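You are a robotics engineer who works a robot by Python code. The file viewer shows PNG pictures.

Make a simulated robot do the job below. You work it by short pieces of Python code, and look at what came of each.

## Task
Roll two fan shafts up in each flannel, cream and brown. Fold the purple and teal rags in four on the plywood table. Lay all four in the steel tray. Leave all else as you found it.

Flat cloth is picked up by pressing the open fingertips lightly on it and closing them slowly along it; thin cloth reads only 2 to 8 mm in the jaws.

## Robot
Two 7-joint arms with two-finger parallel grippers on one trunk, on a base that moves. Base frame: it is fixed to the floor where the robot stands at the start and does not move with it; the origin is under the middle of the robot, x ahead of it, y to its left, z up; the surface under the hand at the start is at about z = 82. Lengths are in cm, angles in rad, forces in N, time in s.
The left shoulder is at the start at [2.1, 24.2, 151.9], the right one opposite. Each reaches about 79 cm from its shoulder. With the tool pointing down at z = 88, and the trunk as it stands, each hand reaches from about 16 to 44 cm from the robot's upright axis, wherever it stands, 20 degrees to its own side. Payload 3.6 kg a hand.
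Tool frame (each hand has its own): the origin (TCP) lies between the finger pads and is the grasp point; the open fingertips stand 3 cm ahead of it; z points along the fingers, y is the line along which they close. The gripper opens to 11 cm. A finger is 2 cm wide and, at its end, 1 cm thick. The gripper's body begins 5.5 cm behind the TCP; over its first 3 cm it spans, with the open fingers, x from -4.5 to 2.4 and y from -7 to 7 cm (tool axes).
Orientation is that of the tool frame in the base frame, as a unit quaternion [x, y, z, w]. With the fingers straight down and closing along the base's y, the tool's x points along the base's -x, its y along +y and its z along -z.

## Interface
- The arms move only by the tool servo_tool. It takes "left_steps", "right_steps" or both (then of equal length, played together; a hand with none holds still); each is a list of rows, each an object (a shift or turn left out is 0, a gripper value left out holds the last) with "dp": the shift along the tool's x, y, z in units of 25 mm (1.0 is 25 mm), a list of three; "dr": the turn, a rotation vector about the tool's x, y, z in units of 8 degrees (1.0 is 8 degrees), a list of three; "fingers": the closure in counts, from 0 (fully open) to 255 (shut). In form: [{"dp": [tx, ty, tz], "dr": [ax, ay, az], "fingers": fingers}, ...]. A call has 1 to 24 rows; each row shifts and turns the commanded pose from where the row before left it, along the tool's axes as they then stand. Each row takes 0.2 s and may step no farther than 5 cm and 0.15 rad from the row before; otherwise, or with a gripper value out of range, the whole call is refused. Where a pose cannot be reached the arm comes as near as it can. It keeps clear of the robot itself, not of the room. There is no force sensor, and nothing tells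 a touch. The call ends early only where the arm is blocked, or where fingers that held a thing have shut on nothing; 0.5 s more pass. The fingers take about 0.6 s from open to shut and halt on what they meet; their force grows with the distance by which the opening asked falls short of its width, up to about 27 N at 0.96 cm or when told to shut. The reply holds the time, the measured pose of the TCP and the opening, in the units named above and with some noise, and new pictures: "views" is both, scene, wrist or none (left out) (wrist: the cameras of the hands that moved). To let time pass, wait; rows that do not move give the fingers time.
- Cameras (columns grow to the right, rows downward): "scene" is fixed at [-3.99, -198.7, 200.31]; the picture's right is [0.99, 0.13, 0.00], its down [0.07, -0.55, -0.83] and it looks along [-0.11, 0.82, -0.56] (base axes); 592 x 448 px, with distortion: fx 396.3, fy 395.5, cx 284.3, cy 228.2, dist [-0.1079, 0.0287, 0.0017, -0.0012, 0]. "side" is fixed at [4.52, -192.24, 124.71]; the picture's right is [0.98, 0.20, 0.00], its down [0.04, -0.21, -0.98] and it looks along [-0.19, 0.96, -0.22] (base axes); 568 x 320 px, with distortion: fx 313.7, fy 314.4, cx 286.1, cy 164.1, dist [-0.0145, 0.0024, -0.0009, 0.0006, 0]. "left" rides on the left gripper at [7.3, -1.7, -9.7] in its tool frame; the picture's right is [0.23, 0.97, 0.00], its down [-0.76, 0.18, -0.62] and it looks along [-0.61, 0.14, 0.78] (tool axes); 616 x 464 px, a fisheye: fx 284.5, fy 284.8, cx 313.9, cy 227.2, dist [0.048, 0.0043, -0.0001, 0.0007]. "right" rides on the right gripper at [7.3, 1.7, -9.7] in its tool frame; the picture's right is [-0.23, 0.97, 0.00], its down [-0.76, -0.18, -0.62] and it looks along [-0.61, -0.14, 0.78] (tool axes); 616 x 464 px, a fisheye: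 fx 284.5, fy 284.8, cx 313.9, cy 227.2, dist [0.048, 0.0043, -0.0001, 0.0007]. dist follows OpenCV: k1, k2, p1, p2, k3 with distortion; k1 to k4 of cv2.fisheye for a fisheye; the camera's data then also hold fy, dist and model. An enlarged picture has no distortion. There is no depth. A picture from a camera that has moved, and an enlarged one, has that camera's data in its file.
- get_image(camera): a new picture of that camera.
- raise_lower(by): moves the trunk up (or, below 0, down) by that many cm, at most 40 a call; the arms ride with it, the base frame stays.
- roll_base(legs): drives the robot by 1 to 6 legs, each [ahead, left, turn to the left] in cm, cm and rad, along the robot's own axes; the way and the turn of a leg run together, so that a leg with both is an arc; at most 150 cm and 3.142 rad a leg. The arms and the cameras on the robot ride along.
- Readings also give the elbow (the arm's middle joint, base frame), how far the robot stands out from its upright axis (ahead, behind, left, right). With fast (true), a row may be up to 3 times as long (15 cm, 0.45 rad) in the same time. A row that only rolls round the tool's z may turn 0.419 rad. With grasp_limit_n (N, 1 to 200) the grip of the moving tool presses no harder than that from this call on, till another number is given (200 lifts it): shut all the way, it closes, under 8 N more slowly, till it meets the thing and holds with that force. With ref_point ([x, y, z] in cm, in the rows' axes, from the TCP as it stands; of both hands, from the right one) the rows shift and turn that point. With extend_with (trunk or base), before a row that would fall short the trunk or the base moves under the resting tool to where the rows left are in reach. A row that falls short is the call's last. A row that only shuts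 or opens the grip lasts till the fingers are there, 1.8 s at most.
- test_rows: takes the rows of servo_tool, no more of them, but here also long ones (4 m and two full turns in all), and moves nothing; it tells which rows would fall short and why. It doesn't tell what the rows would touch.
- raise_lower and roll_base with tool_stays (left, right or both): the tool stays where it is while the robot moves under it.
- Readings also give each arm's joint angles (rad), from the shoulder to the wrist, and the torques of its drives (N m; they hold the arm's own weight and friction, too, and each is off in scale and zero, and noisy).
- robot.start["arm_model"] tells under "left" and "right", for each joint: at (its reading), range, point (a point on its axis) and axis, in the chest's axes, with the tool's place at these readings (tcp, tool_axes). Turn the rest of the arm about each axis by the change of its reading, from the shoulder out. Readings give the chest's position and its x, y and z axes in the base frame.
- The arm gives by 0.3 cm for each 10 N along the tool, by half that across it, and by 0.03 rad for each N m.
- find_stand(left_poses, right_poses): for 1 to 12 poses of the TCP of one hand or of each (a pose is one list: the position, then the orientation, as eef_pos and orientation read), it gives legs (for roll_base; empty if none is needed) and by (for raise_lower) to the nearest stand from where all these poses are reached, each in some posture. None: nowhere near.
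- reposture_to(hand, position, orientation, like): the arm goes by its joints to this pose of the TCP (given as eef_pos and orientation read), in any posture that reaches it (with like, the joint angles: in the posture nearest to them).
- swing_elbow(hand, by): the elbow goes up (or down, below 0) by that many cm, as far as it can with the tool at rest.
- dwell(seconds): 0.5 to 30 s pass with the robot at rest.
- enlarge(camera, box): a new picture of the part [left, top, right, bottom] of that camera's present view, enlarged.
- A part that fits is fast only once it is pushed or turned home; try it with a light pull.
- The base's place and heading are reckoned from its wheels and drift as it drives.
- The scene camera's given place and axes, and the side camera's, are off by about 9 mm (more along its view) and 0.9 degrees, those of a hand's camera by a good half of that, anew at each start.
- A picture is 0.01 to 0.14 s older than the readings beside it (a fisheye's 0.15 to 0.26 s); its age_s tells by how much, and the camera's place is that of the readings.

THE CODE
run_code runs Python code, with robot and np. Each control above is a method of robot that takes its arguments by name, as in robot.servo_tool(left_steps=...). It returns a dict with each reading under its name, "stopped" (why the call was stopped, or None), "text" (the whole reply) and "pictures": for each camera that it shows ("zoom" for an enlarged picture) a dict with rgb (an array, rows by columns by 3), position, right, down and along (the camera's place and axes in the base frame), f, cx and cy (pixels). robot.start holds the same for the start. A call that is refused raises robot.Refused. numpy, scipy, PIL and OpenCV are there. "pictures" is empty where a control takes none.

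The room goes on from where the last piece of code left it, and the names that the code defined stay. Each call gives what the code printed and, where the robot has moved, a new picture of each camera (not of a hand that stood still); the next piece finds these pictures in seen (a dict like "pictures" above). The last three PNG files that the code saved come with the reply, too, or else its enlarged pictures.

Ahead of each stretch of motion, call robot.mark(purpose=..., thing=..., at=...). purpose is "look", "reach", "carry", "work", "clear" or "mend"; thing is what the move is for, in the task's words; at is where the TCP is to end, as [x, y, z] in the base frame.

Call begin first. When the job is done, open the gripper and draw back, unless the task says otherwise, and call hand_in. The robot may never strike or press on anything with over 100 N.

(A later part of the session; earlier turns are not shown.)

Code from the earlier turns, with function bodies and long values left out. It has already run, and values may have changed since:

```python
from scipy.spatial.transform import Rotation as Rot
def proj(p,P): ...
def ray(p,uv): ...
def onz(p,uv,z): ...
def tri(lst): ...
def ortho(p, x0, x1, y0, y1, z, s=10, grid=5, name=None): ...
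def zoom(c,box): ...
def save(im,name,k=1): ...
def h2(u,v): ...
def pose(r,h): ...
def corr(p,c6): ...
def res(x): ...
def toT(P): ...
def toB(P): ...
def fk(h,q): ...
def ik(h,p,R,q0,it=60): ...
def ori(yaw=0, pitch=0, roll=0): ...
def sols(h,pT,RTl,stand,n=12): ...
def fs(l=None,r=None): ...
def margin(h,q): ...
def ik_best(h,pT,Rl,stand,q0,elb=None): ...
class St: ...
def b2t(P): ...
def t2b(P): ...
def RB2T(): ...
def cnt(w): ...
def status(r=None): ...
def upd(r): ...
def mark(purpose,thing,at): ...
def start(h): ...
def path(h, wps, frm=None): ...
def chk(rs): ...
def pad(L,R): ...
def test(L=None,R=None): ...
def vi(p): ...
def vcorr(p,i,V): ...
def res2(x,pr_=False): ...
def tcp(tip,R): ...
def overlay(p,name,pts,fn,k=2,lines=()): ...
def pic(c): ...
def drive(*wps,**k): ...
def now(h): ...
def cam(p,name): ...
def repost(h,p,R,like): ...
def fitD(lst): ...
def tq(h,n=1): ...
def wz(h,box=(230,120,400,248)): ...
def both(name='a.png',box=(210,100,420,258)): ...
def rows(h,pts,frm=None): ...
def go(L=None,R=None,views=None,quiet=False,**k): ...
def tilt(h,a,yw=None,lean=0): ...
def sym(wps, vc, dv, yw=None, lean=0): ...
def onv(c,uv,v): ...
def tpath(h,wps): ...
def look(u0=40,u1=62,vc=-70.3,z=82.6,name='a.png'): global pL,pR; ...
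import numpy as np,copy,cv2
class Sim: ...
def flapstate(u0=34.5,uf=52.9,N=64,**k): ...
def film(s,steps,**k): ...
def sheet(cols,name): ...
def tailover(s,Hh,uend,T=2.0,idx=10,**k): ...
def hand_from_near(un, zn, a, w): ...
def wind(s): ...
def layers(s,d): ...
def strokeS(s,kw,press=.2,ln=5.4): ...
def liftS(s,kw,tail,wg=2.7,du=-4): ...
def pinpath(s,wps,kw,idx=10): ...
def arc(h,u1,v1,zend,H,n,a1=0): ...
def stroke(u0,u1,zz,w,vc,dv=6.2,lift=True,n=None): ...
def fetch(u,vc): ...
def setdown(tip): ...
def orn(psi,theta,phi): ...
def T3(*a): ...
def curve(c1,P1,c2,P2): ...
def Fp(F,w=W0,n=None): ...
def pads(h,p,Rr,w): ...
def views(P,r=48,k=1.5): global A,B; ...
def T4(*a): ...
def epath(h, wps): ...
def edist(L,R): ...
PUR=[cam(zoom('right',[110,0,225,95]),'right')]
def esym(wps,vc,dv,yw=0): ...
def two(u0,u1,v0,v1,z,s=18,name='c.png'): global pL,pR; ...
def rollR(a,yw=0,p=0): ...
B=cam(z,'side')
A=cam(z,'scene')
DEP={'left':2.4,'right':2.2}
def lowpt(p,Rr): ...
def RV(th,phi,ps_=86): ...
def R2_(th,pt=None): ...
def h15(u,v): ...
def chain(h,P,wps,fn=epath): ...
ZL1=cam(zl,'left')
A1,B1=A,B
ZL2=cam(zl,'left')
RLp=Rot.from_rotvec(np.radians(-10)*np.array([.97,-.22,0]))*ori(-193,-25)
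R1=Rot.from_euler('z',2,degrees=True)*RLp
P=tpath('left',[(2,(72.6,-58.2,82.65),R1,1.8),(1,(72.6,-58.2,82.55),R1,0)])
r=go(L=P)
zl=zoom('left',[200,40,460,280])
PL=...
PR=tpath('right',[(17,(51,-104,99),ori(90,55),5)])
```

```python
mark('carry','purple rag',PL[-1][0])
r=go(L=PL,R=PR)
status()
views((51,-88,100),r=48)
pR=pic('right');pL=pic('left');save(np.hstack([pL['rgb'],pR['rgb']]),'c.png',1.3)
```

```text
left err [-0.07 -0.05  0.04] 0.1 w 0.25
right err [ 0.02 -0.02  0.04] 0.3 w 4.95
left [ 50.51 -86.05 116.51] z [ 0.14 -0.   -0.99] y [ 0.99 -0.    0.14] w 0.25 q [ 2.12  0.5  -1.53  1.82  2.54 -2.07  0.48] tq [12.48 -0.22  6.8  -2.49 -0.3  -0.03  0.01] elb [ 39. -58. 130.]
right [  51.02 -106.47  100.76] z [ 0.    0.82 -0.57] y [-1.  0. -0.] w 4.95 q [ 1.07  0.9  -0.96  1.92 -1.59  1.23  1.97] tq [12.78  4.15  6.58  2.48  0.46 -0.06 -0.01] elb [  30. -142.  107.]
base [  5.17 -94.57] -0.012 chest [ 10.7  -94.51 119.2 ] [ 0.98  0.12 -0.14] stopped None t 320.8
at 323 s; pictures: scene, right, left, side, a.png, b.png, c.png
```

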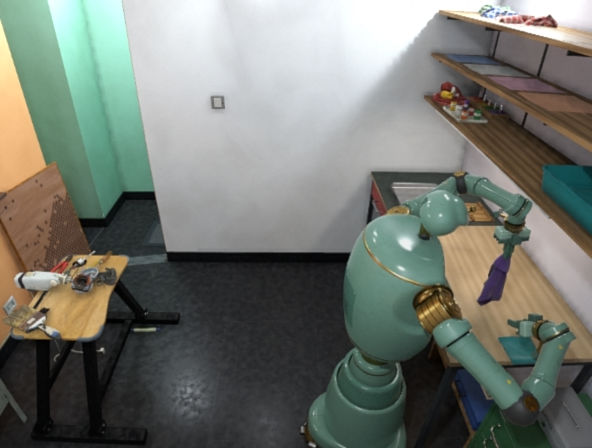

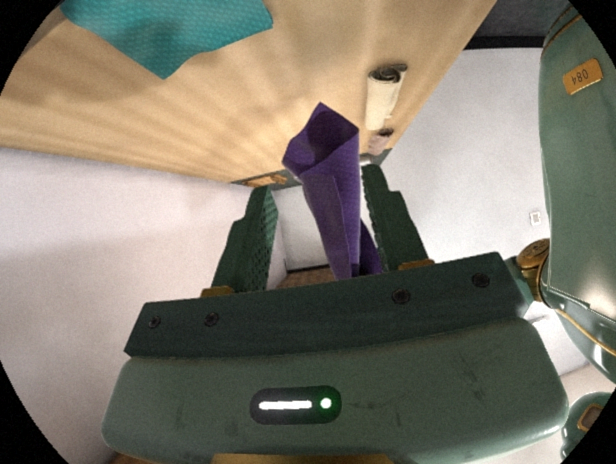

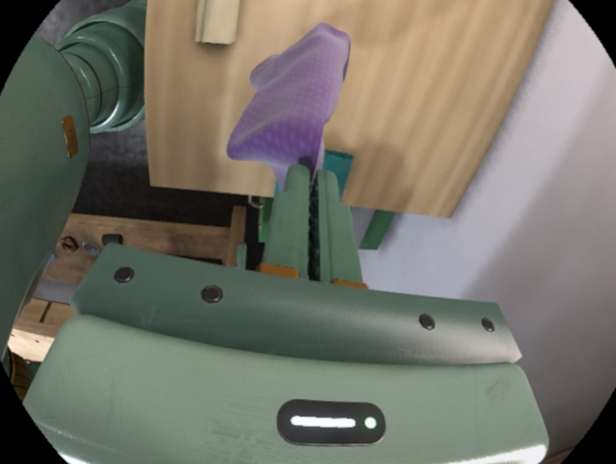

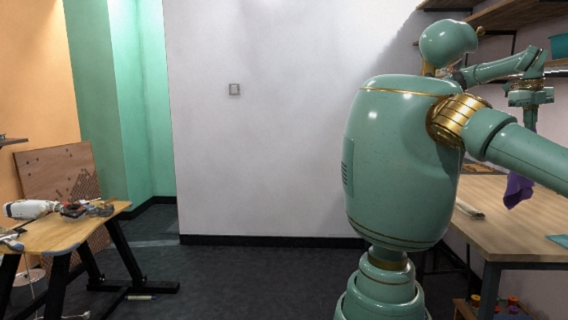

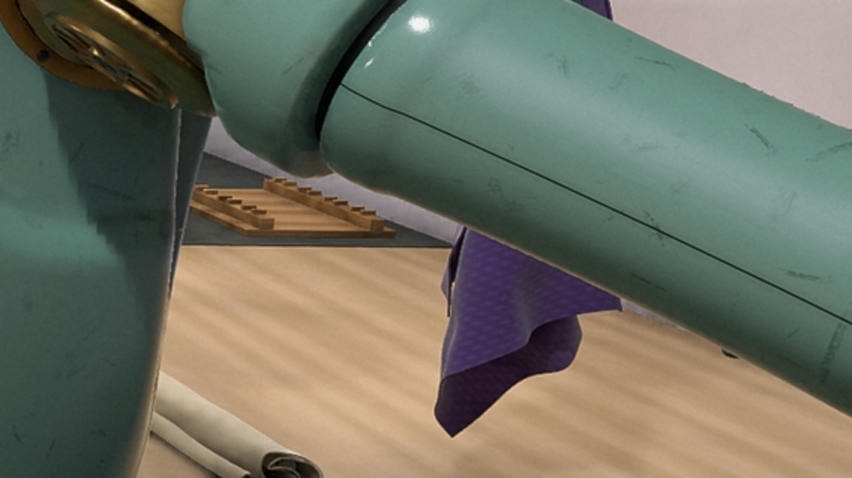

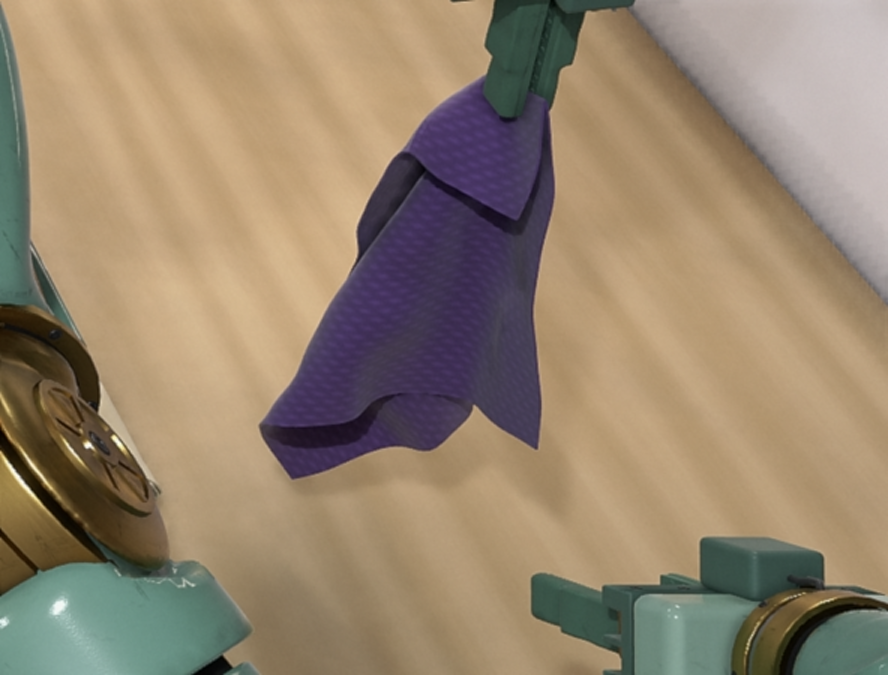

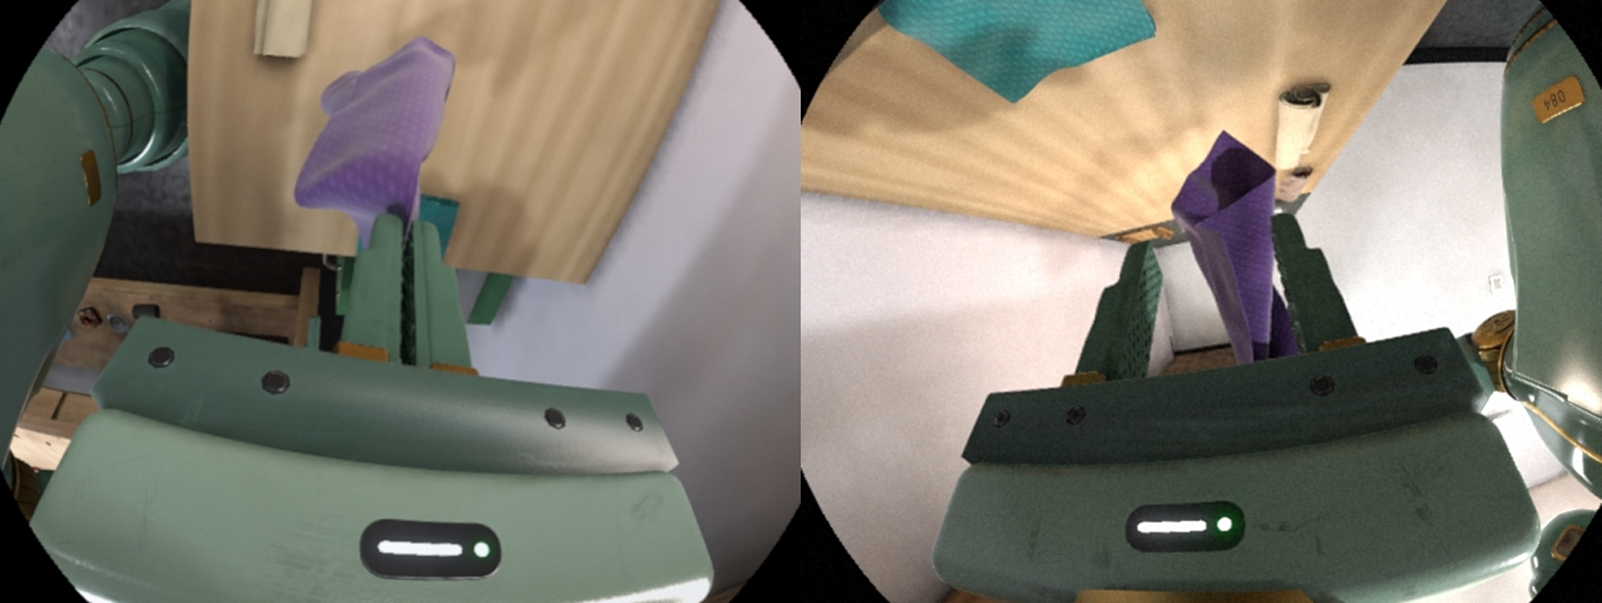

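```python
views((51,-88,101),r=32,k=2)
zr=zoom('right',[240,90,430,290]);ZR=cam(zr,'right');save(zr,'c.png',2)
```

```text
at 325 s; pictures: a.png, b.png, c.png
```

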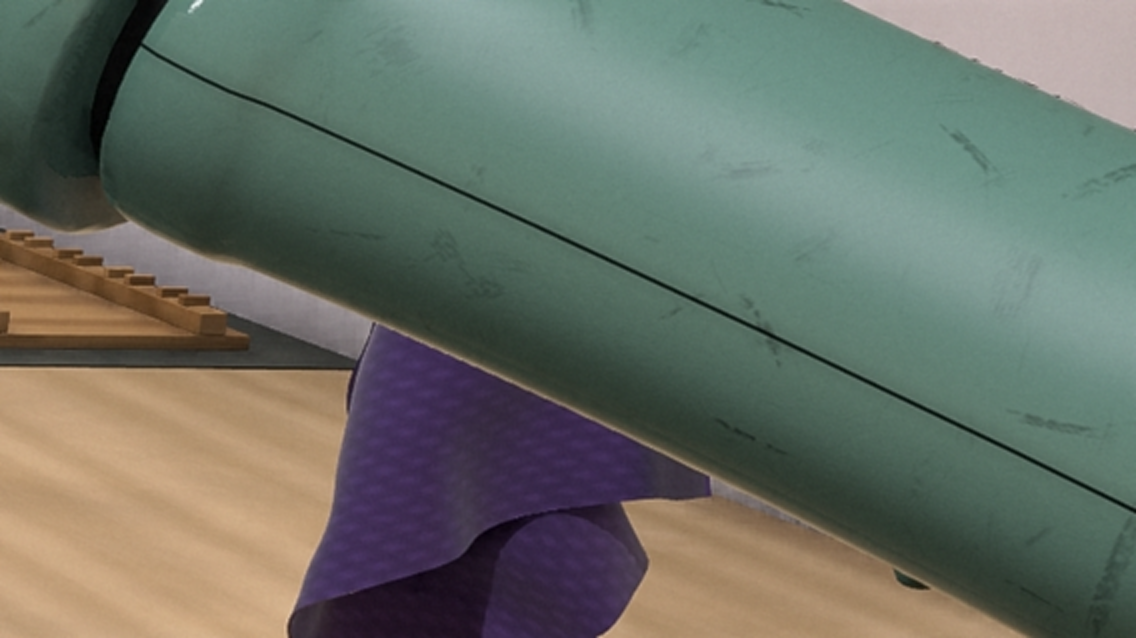

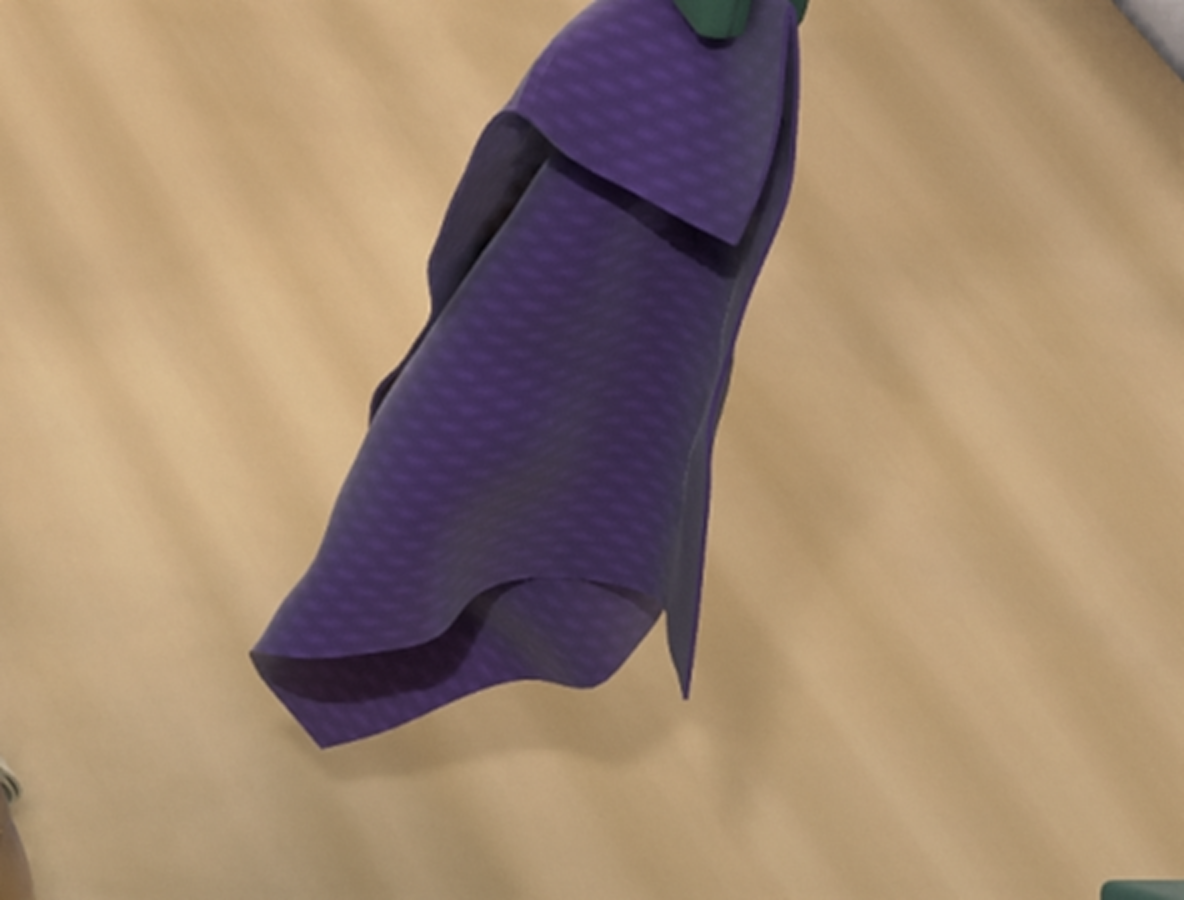

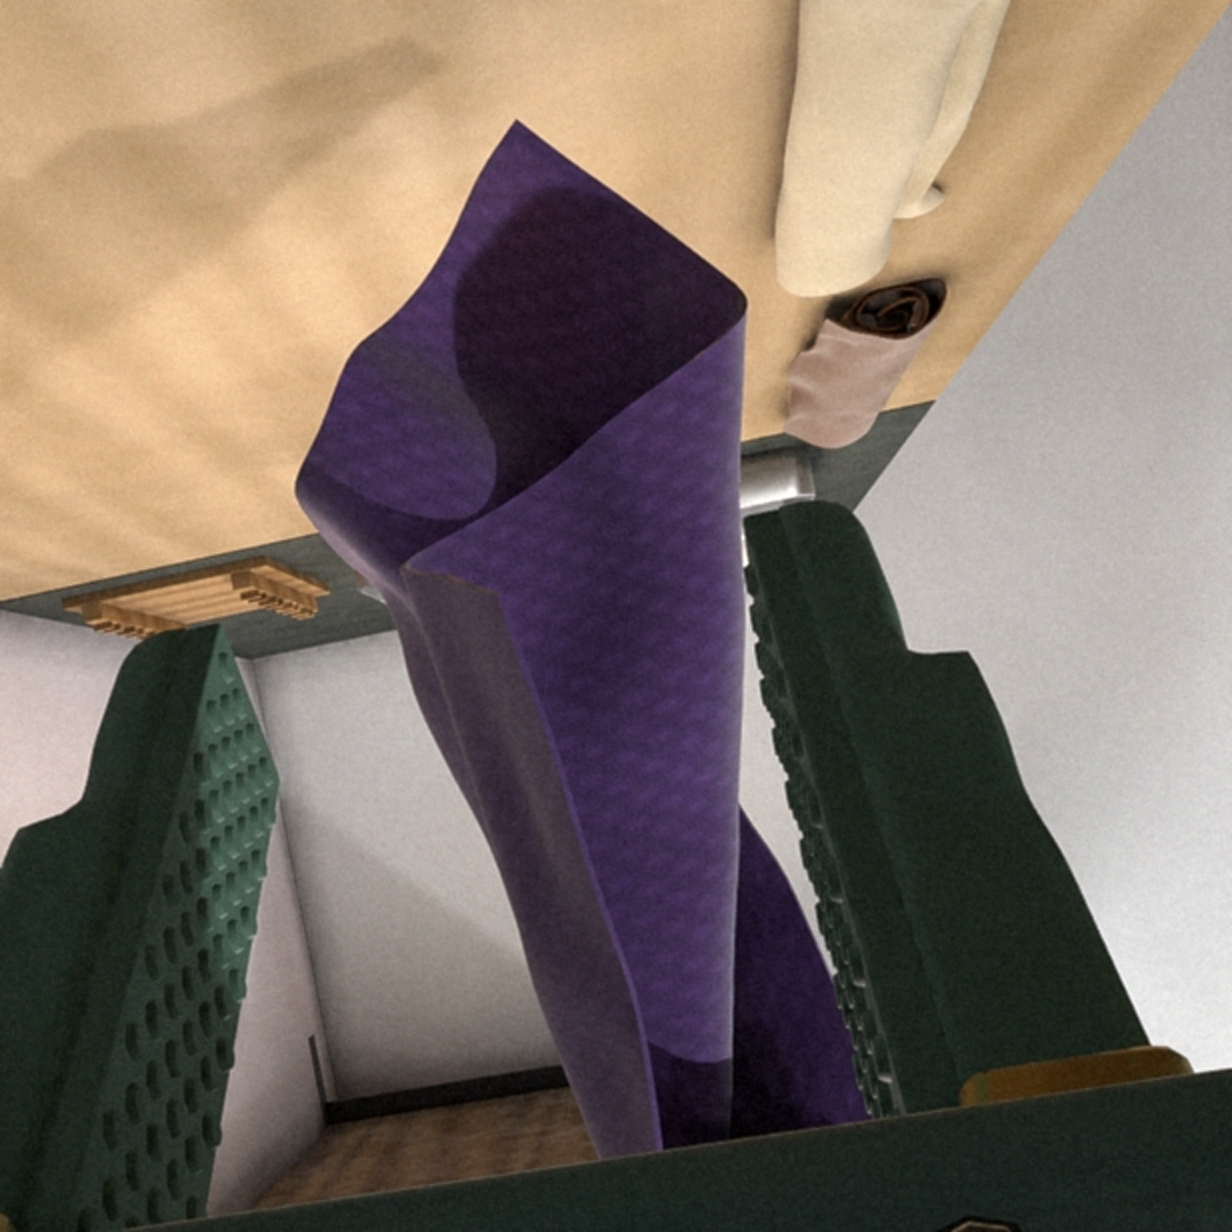

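```python
views((51,-88,101),r=32,k=2)
zr=zoom('right',[240,90,430,290]);ZR=cam(zr,'right');save(zr,'c.png',2)
```

```text
at 325 s; pictures: a.png, b.png, c.png
```

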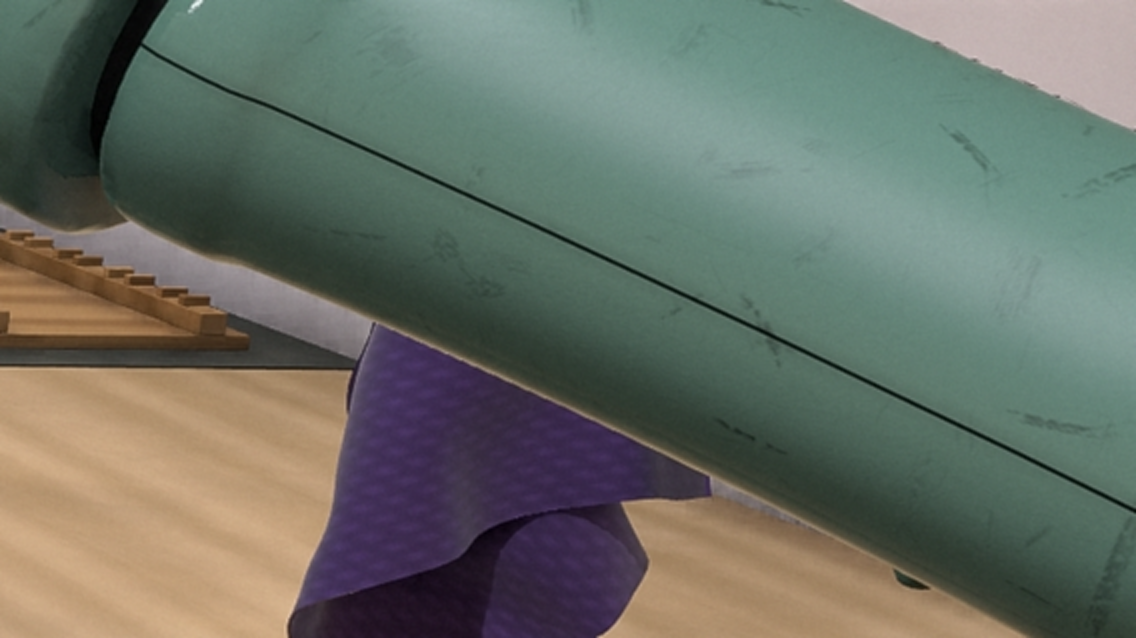

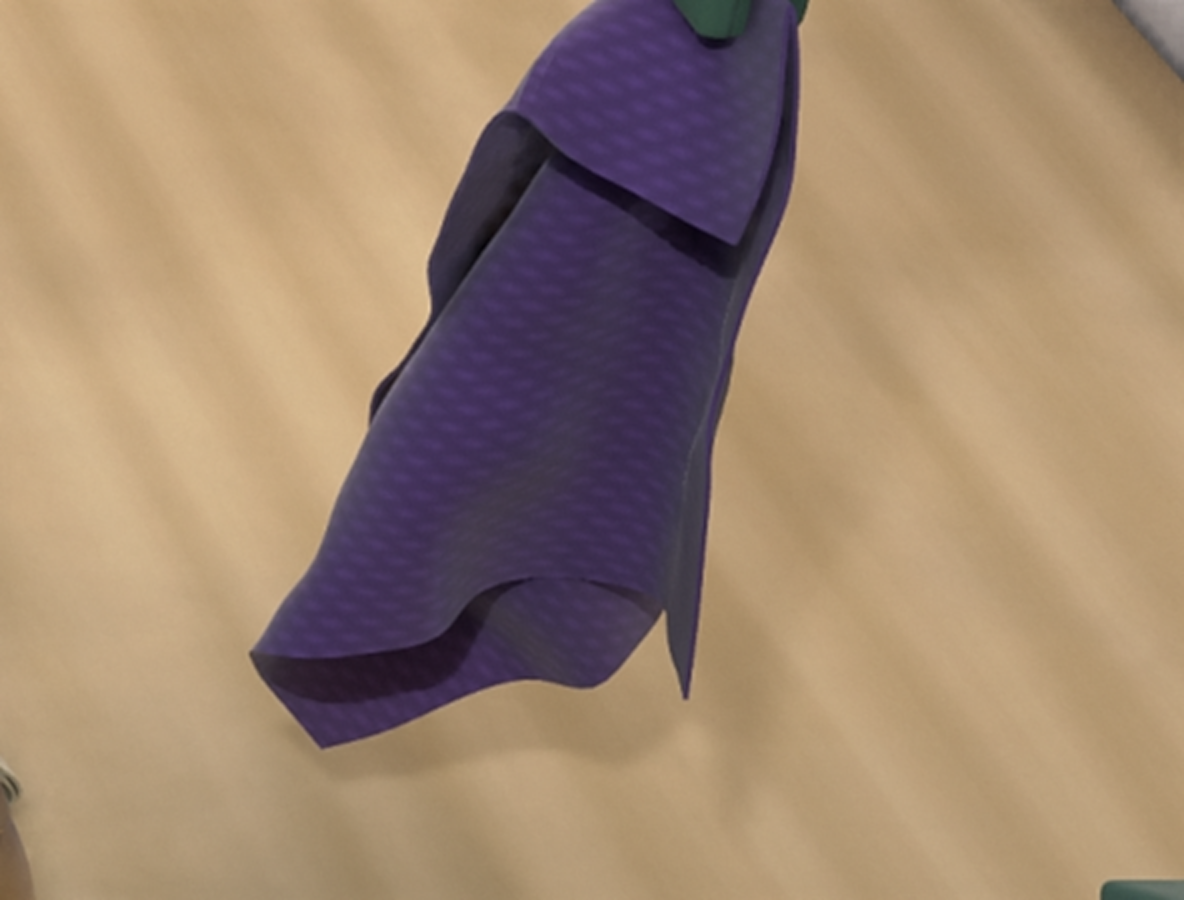

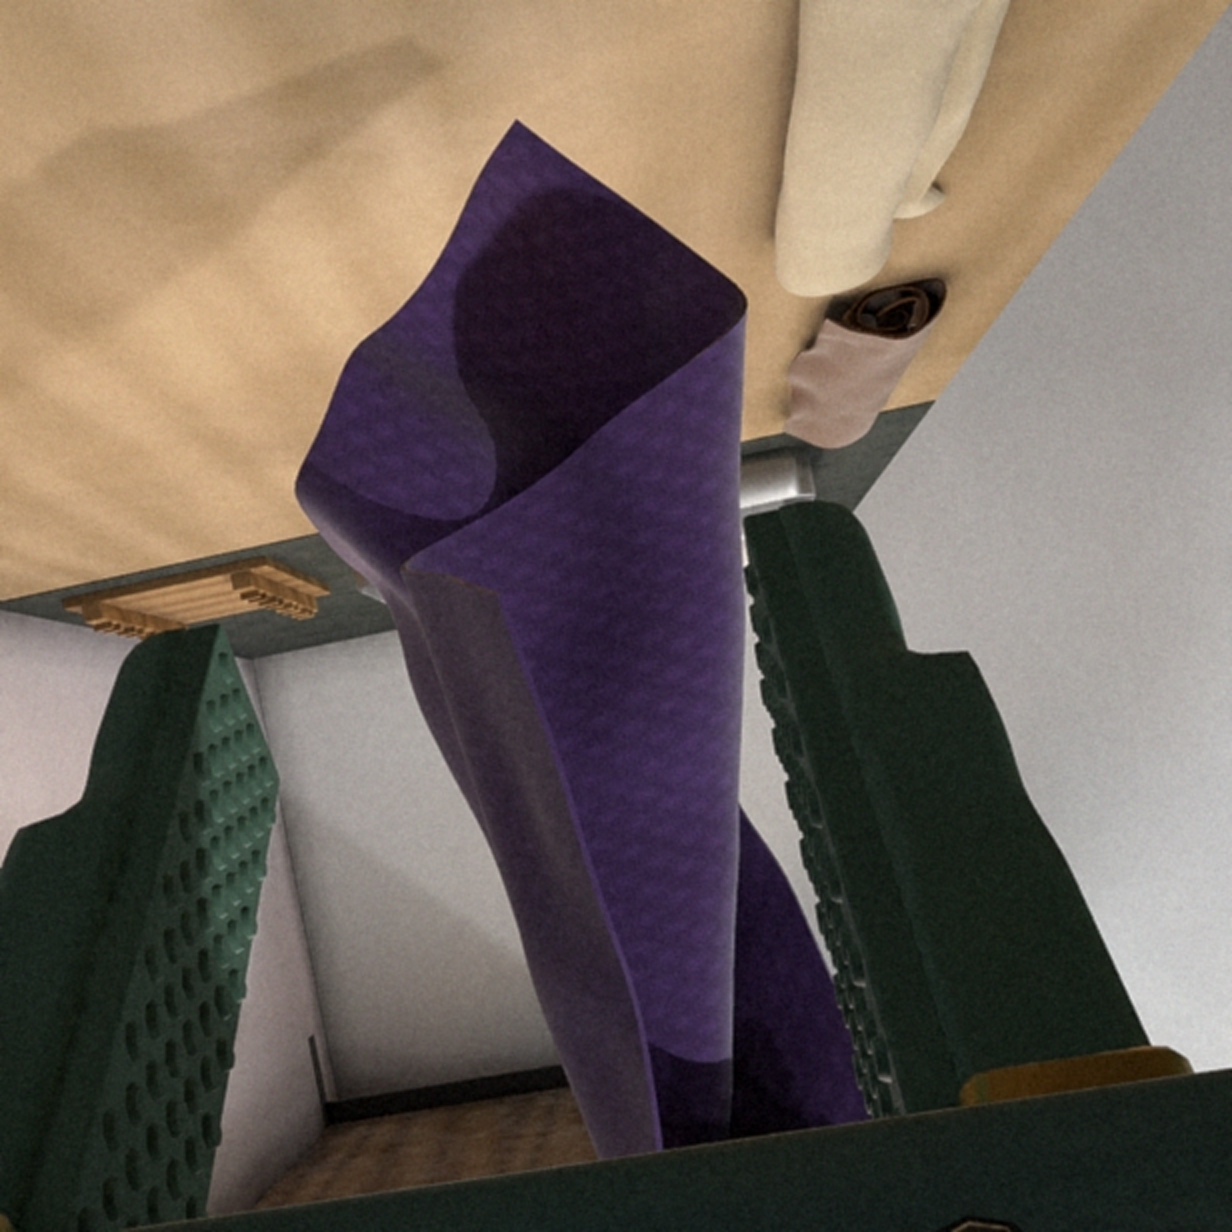

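```python
print('C1',T3((A,(686,699)),(ZR,(498,590)),(B,(711,495))),T3((A,(686,699)),(ZR,(498,590))),T3((ZR,(498,590)),(B,(711,495))))
print('root',T3((A,(664,605)),(ZR,(404,568))),T3((ZR,(404,568)),(B,(620,501))))
print('C4',T3((A,(322,748)),(ZR,(517,121))),'fold',T3((A,(251,654)),(ZR,(746,303)),(B,(290,620))))
print('held edge');E=curve(ZR,[(520,655),(545,730),(590,870),(635,1000),(662,1150)],A,[(686,699),(700,600),(712,460),(735,350),(765,260),(795,170),(798,30)])
print('lower edge');E2=curve(ZR,[(460,580),(430,570),(450,535),(500,503),(560,465),(640,400)],A,[(686,699),(672,660),(664,607),(620,590),(570,576),(520,579),(470,600),(440,636),(380,651),(300,658),(251,654)])
```

```text
C1 (array([ 51.97, -93.03,  97.16]), [0.15, 0.16, 0.0]) (array([ 51.97, -93.03,  97.16]), [0.16, 0.16]) (array([ 51.85, -93.18,  97.14]), [0.06, 0.06])
root (array([ 54.18, -88.25,  95.8 ]), [0.1, 0.1]) (array([ 54.29, -86.7 ,  95.33]), [0.19, 0.19])
C4 (array([ 50.52, -83.23,  85.76]), [0.02, 0.02]) fold (array([ 46.34, -84.93,  90.94]), [0.07, 0.28, 0.29])
held edge
(520, 655) [ 51.63 -93.49  98.22] [0.01, 0.01]
(545, 730) [ 51.46 -93.28  99.52] [0.0, 0.0]
(590, 870) [ 51.16 -92.76 102.  ] [0.0, 0.0]
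(635, 1000) [ 50.82 -92.24 104.42] [0.0, 0.0]
(662, 1150) [ 50.85 -91.43 107.32] [0.01, 0.01]
lower edge
(460, 580) [ 52.53 -92.48  96.71] [0.01, 0.01]
(430, 570) [ 53.27 -90.55  96.18] [0.0, 0.0]
(450, 535) [ 53.3  -86.44  95.01] [0.01, 0.01]
(500, 503) [ 52.19 -85.82  94.46] [0.01, 0.01]
(560, 465) [ 50.78 -86.13  93.98] [0.01, 0.01]
(640, 400) [ 48.94 -86.96  93.2 ] [0.02, 0.02]
at 325 s; pictures: none, as the robot has not moved
```

```python
def frame(d,xdir):
    d=np.array(d,float);d/=np.linalg.norm(d);x=np.array(xdir,float);x-=d*(x@d);x/=np.linalg.norm(x)
    return Rot.from_matrix(np.stack([x,np.cross(d,x),d],1))
e=np.array([-.14,.15,.98]);e/=np.linalg.norm(e)
d=np.array([.38,.91,-.14]);d-=e*(d@e);d/=np.linalg.norm(d);print(d)
Rg=frame(d,-e);E0=np.array([51.95,-93.25,97.15])+2.1*e;tipg=E0+2.5*d
P=tpath('right',[(5,tipg-5.0*d,Rg,3.8),(3,tipg,Rg,None)])
test(R=P);print(tipg,Rg.apply([0,1,0]))
mark('reach','purple rag',P[-1][0])
r=go(R=P)
status()
views((51,-90,100),r=26,k=1.5)
zr=zoom('right',[230,110,410,290]);ZR=cam(zr,'right');save(zr,'c.png',1.5)
```

```text
[ 0.37  0.92 -0.09]
right 8 (np.float64(1.75), np.float64(0.127)) every row is in reach
[ 52.59 -90.63  98.99] [-0.92  0.35 -0.19]
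right err [0.01 0.07 0.03] 0.4 w 3.74
left [ 50.49 -86.06 116.53] z [ 0.14 -0.   -0.99] y [ 0.99 -0.    0.14] w 0.25 q [ 2.12  0.5  -1.53  1.82  2.54 -2.07  0.47] tq [12.45 -0.22  6.7  -2.5  -0.26 -0.04  0.01] elb [ 39. -58. 130.]
right [ 51.47 -93.32  99.28] z [ 0.37  0.93 -0.09] y [-0.92  0.35 -0.18] w 3.74 q [ 0.64  0.55 -0.86  2.   -1.98  0.49  2.33] tq [10.84  2.03  5.17  5.39  0.1  -0.48  0.04] elb [  27. -133.   95.]
base [  5.17 -94.57] -0.012 chest [ 10.68 -94.53 119.19] [ 0.98  0.12 -0.14] stopped None t 327.3
at 327 s; pictures: scene, right, side, a.png, b.png, c.png
```

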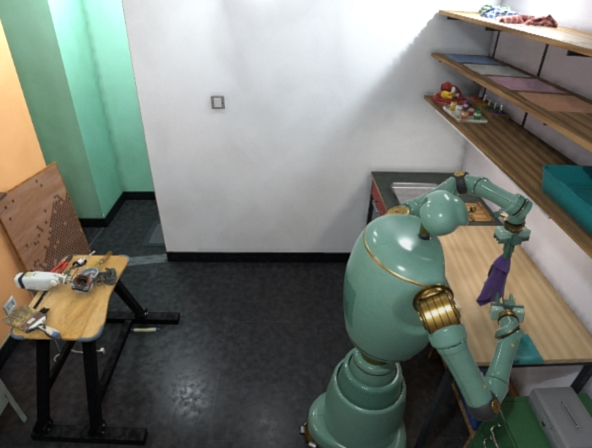

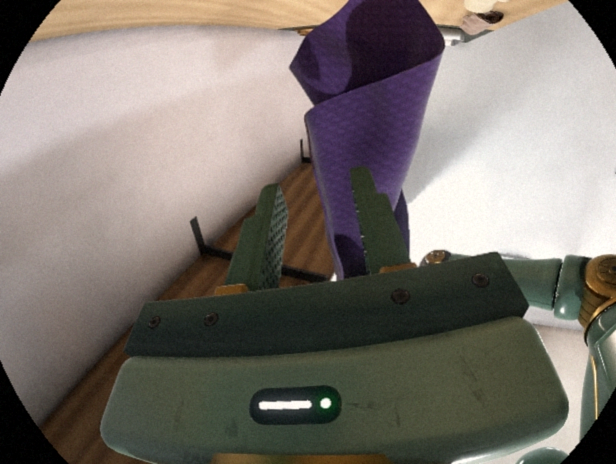

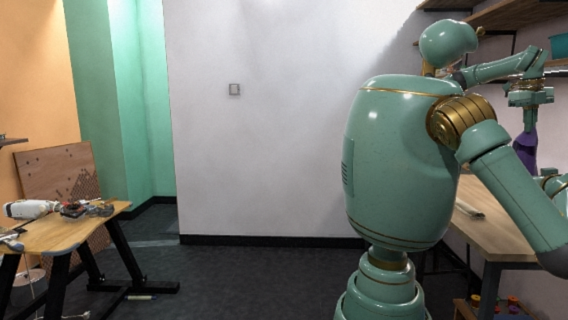

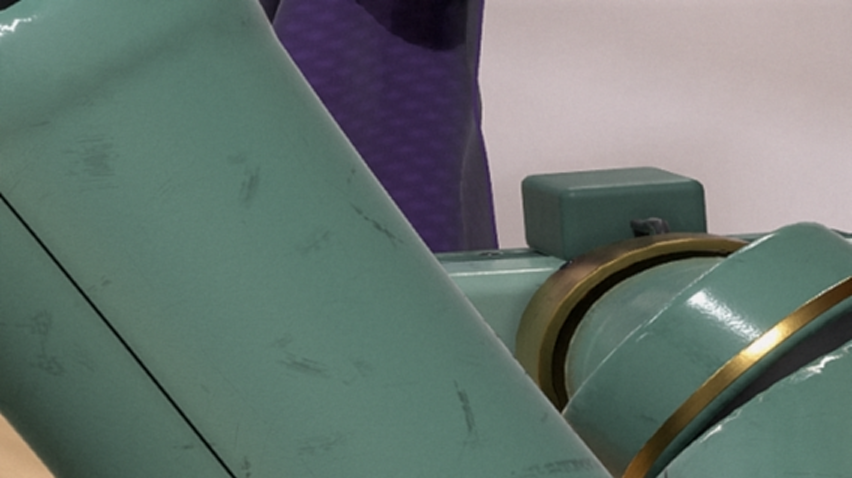

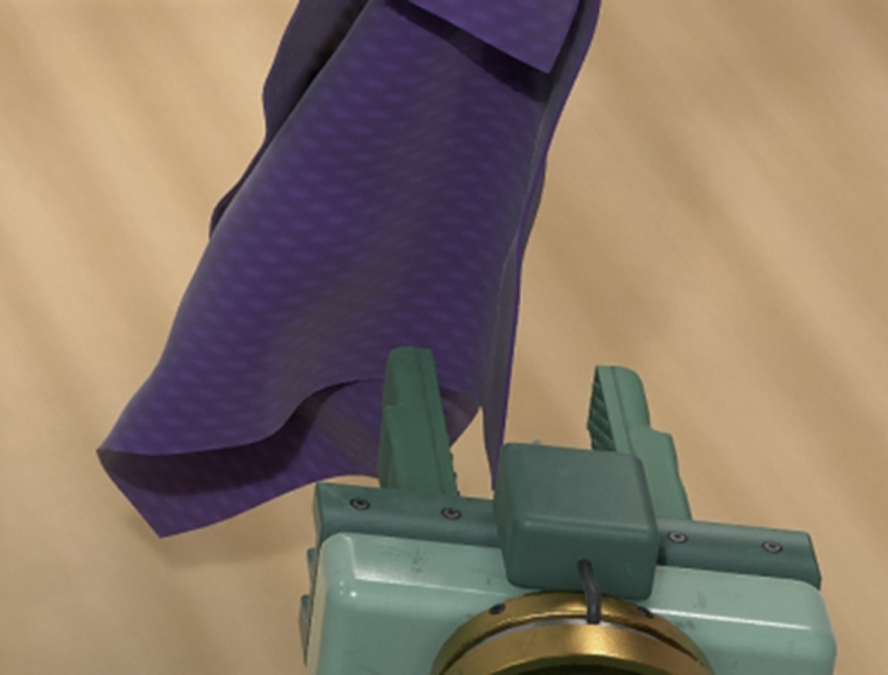

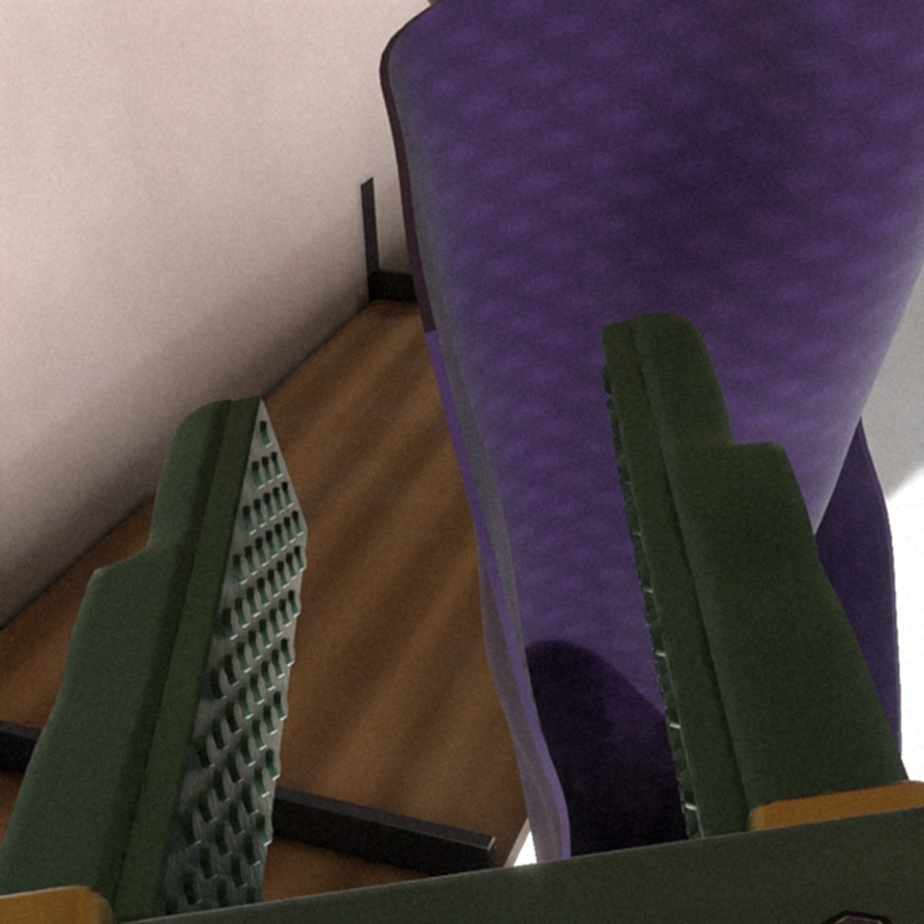

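```python
print(proj(ZR,np.array([[51.95,-93.2,97.15]]))*1.5)
p,Rr=start('right')
r=go(R=[(p,Rr,1.2),(p,Rr,0)])
zr=zoom('right',[230,110,410,290]);ZR=cam(zr,'right');save(zr,'c.png',1.5)
views((51,-90,100),r=26,k=1.5)
def intool(h,c,uv,k=1.5):
    # where a picture point lies in the jaws' mid-plane, in tool axes from the fingertip
    p,Rr=now(h);o=np.array(c['position']);dd=ray(c,((uv[0]-(k-1)/2)/k,(uv[1]-(k-1)/2)/k));dd=dd[1] if isinstance(dd,tuple) else dd
    n=Rr.apply([0,1,0]);t=((p-o)@n)/(dd@n);return np.round(Rr.inv().apply(o+t*dd-p)-[0,0,3],2)
```

```text
[[393.39 382.13]]
right err [-0.01  0.07  0.04] 0.3 w 0.2
at 328 s; pictures: scene, right, side, c.png, a.png, b.png
```

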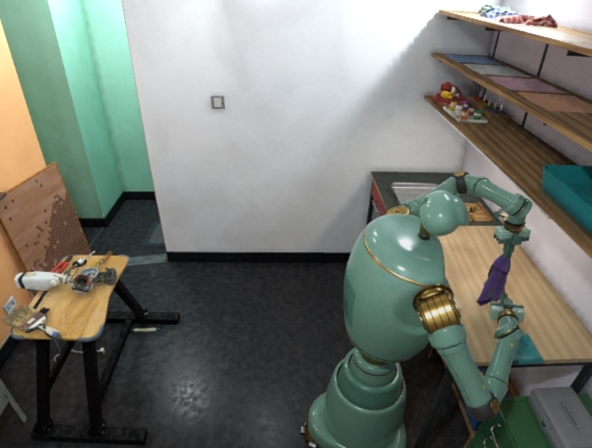

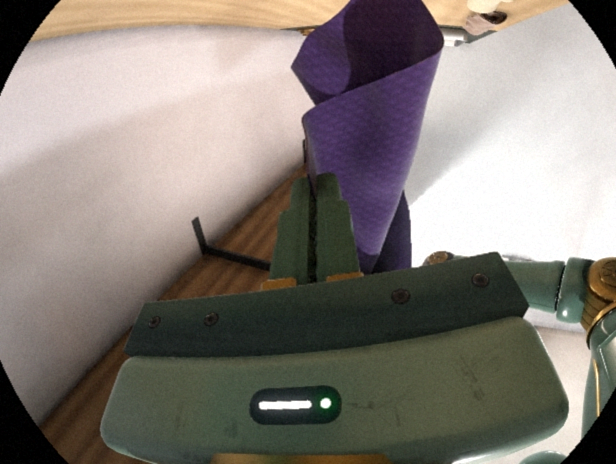

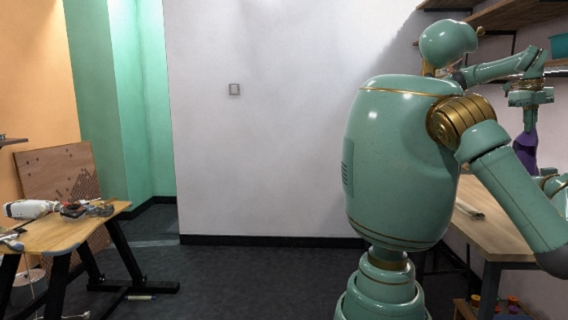

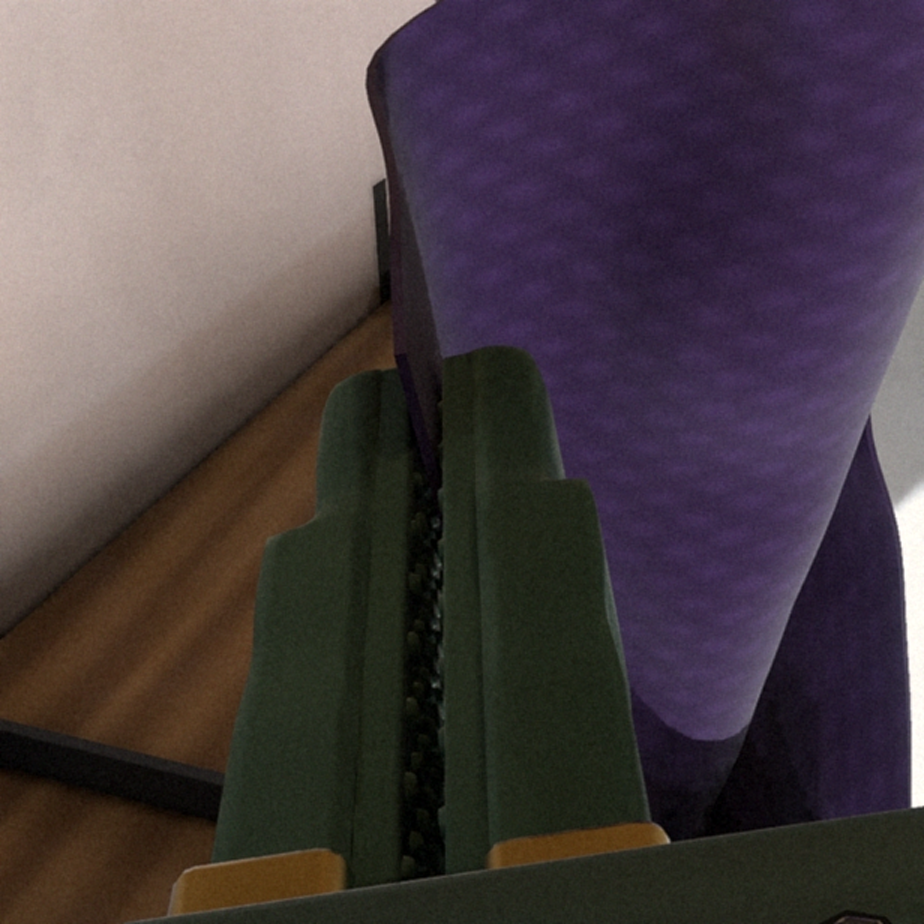

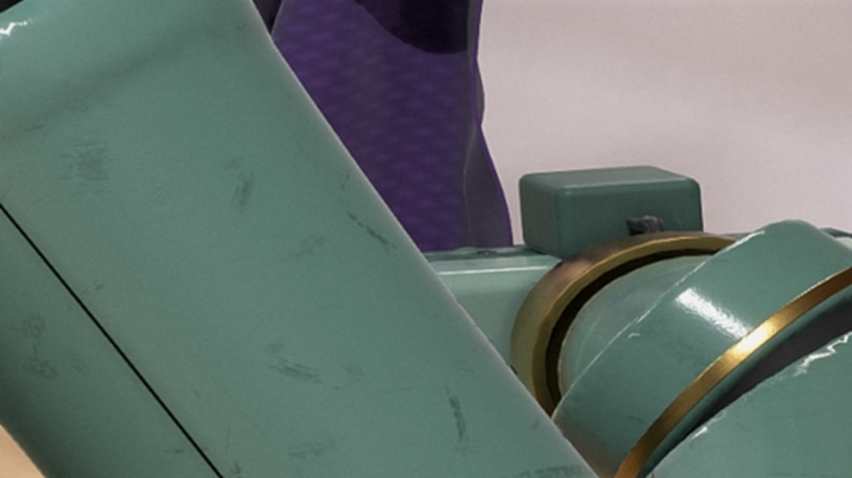

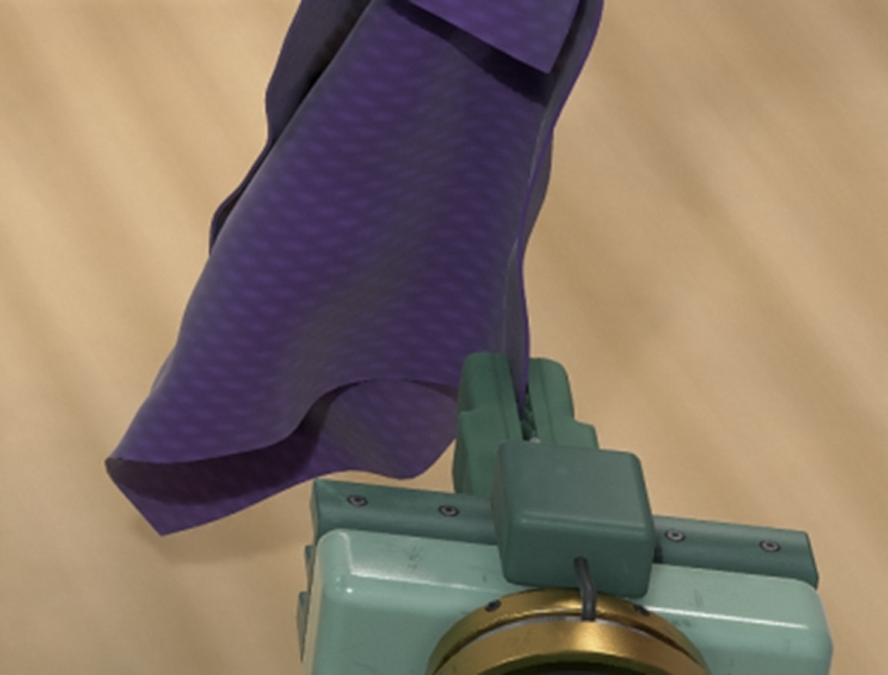

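```python
DEP['right']=2.3
PR=epath('right',[(5,(50.8,-96.8,105.5),Rot.from_euler('x',0)*ori(77,54),None),(5,(49.7,-98.8,113),ori(87,17),None),(3,(49.3,-99.3,115.5),tilt('right',8,0,0),None)])
PL=tpath('left',[(6,None,None,None),(4,(50.5,-86.5,111.5),ori(-90,18),None),(4,(50,-89,106),ori(-90,46),None),(1,(50,-89,105.3),ori(-90,52),3),(4,(50,-81,101),ori(-90,70),4.5)])
test(L=PL,R=PR)
L_,R_=pad(PL,PR)
print([round(float(np.linalg.norm(a[0]+a[1].apply([0,0,3])-b[0]-b[1].apply([0,0,.7]))),1) for a,b in zip(L_,R_)])
print([round(float(np.hypot(*( (p-R.apply([0,0,19]))[[0,2]]-[57,131.5]))),1) for p,R,w_ in PR])
```

```text
left 19 (np.float64(3.69), np.float64(0.122)) right 19 (np.float64(1.76), np.float64(0.134)) every row is in reach
[15.3, 14.7, 14.3, 13.8, 13.4, 13.1, 12.7, 12.3, 12.3, 12.4, 12.6, 12.8, 13.5, 14.0, 14.5, 15.5, 17.4, 20.0, 23.4]
[29.9, 26.7, 23.6, 20.5, 17.4, 14.4, 11.6, 9.5, 8.2, 7.6, 8.7, 9.9, 11.0]
at 328 s; pictures: scene, side
```

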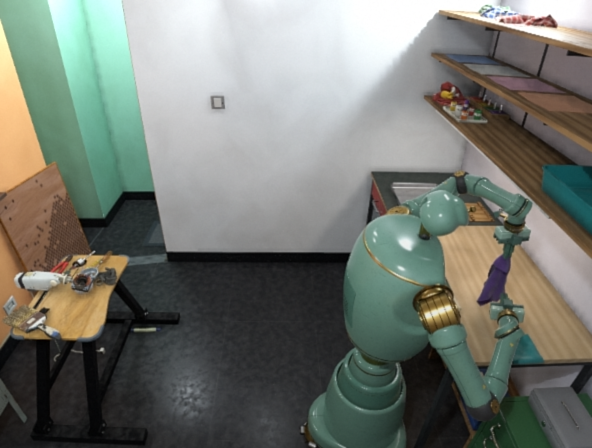

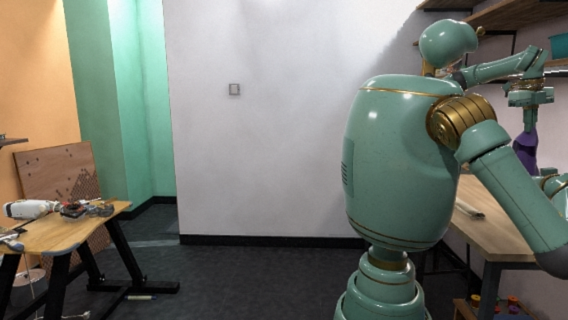

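```python
PR=epath('right',[(5,(50.5,-96.8,105.5),ori(77,54),None),(5,(48.8,-98.8,113),ori(87,17),None),(3,(48.8,-99.3,115.5),tilt('right',8,0,0),None)])
PL=tpath('left',[(6,None,None,None),(4,(50.2,-86.5,111.5),ori(-90,18),None),(4,(49.5,-89,106.3),ori(-90,45),None),(1,(49.5,-89.2,105.6),ori(-90,50),3),(1,(49.5,-89,105.2),ori(-90,54),4),(4,(49.5,-81,101),ori(-90,70),4.5)])
mark('work','purple rag',PR[-1][0])
r=go(L=PL,R=PR)
status()
views((49,-95,101),r=40)
pR=pic('right');pL=pic('left');save(np.hstack([pL['rgb'],pR['rgb']]),'c.png',1.3)
```

```text
left err [-0.07 -0.07  0.07] 0.2 w 4.32
right err [ 0.   -0.06 -0.01] 0.1 w 0.2
left [ 49.43 -78.25 102.1 ] z [ 0.   -0.94 -0.34] y [ 1.  0. -0.] w 4.32 q [ 0.82  1.08 -0.79  1.92  2.59 -1.15 -0.89] tq [9.08 7.36 6.74 1.04 1.07 0.34 0.02] elb [ 25. -44. 107.]
right [ 48.7  -99.36 116.18] z [ 0.14 -0.   -0.99] y [-0.99  0.   -0.14] w 0.2 q [ 2.05  0.35 -1.43  1.79 -2.09  2.15  2.28] tq [14.36  1.66  6.4  -1.57 -0.17  0.04 -0.03] elb [  41. -127.  129.]
base [  5.17 -94.57] -0.012 chest [ 10.68 -94.51 119.18] [ 0.98  0.12 -0.14] stopped None t 332.8
at 335 s; pictures: scene, right, left, side, a.png, b.png, c.png
```

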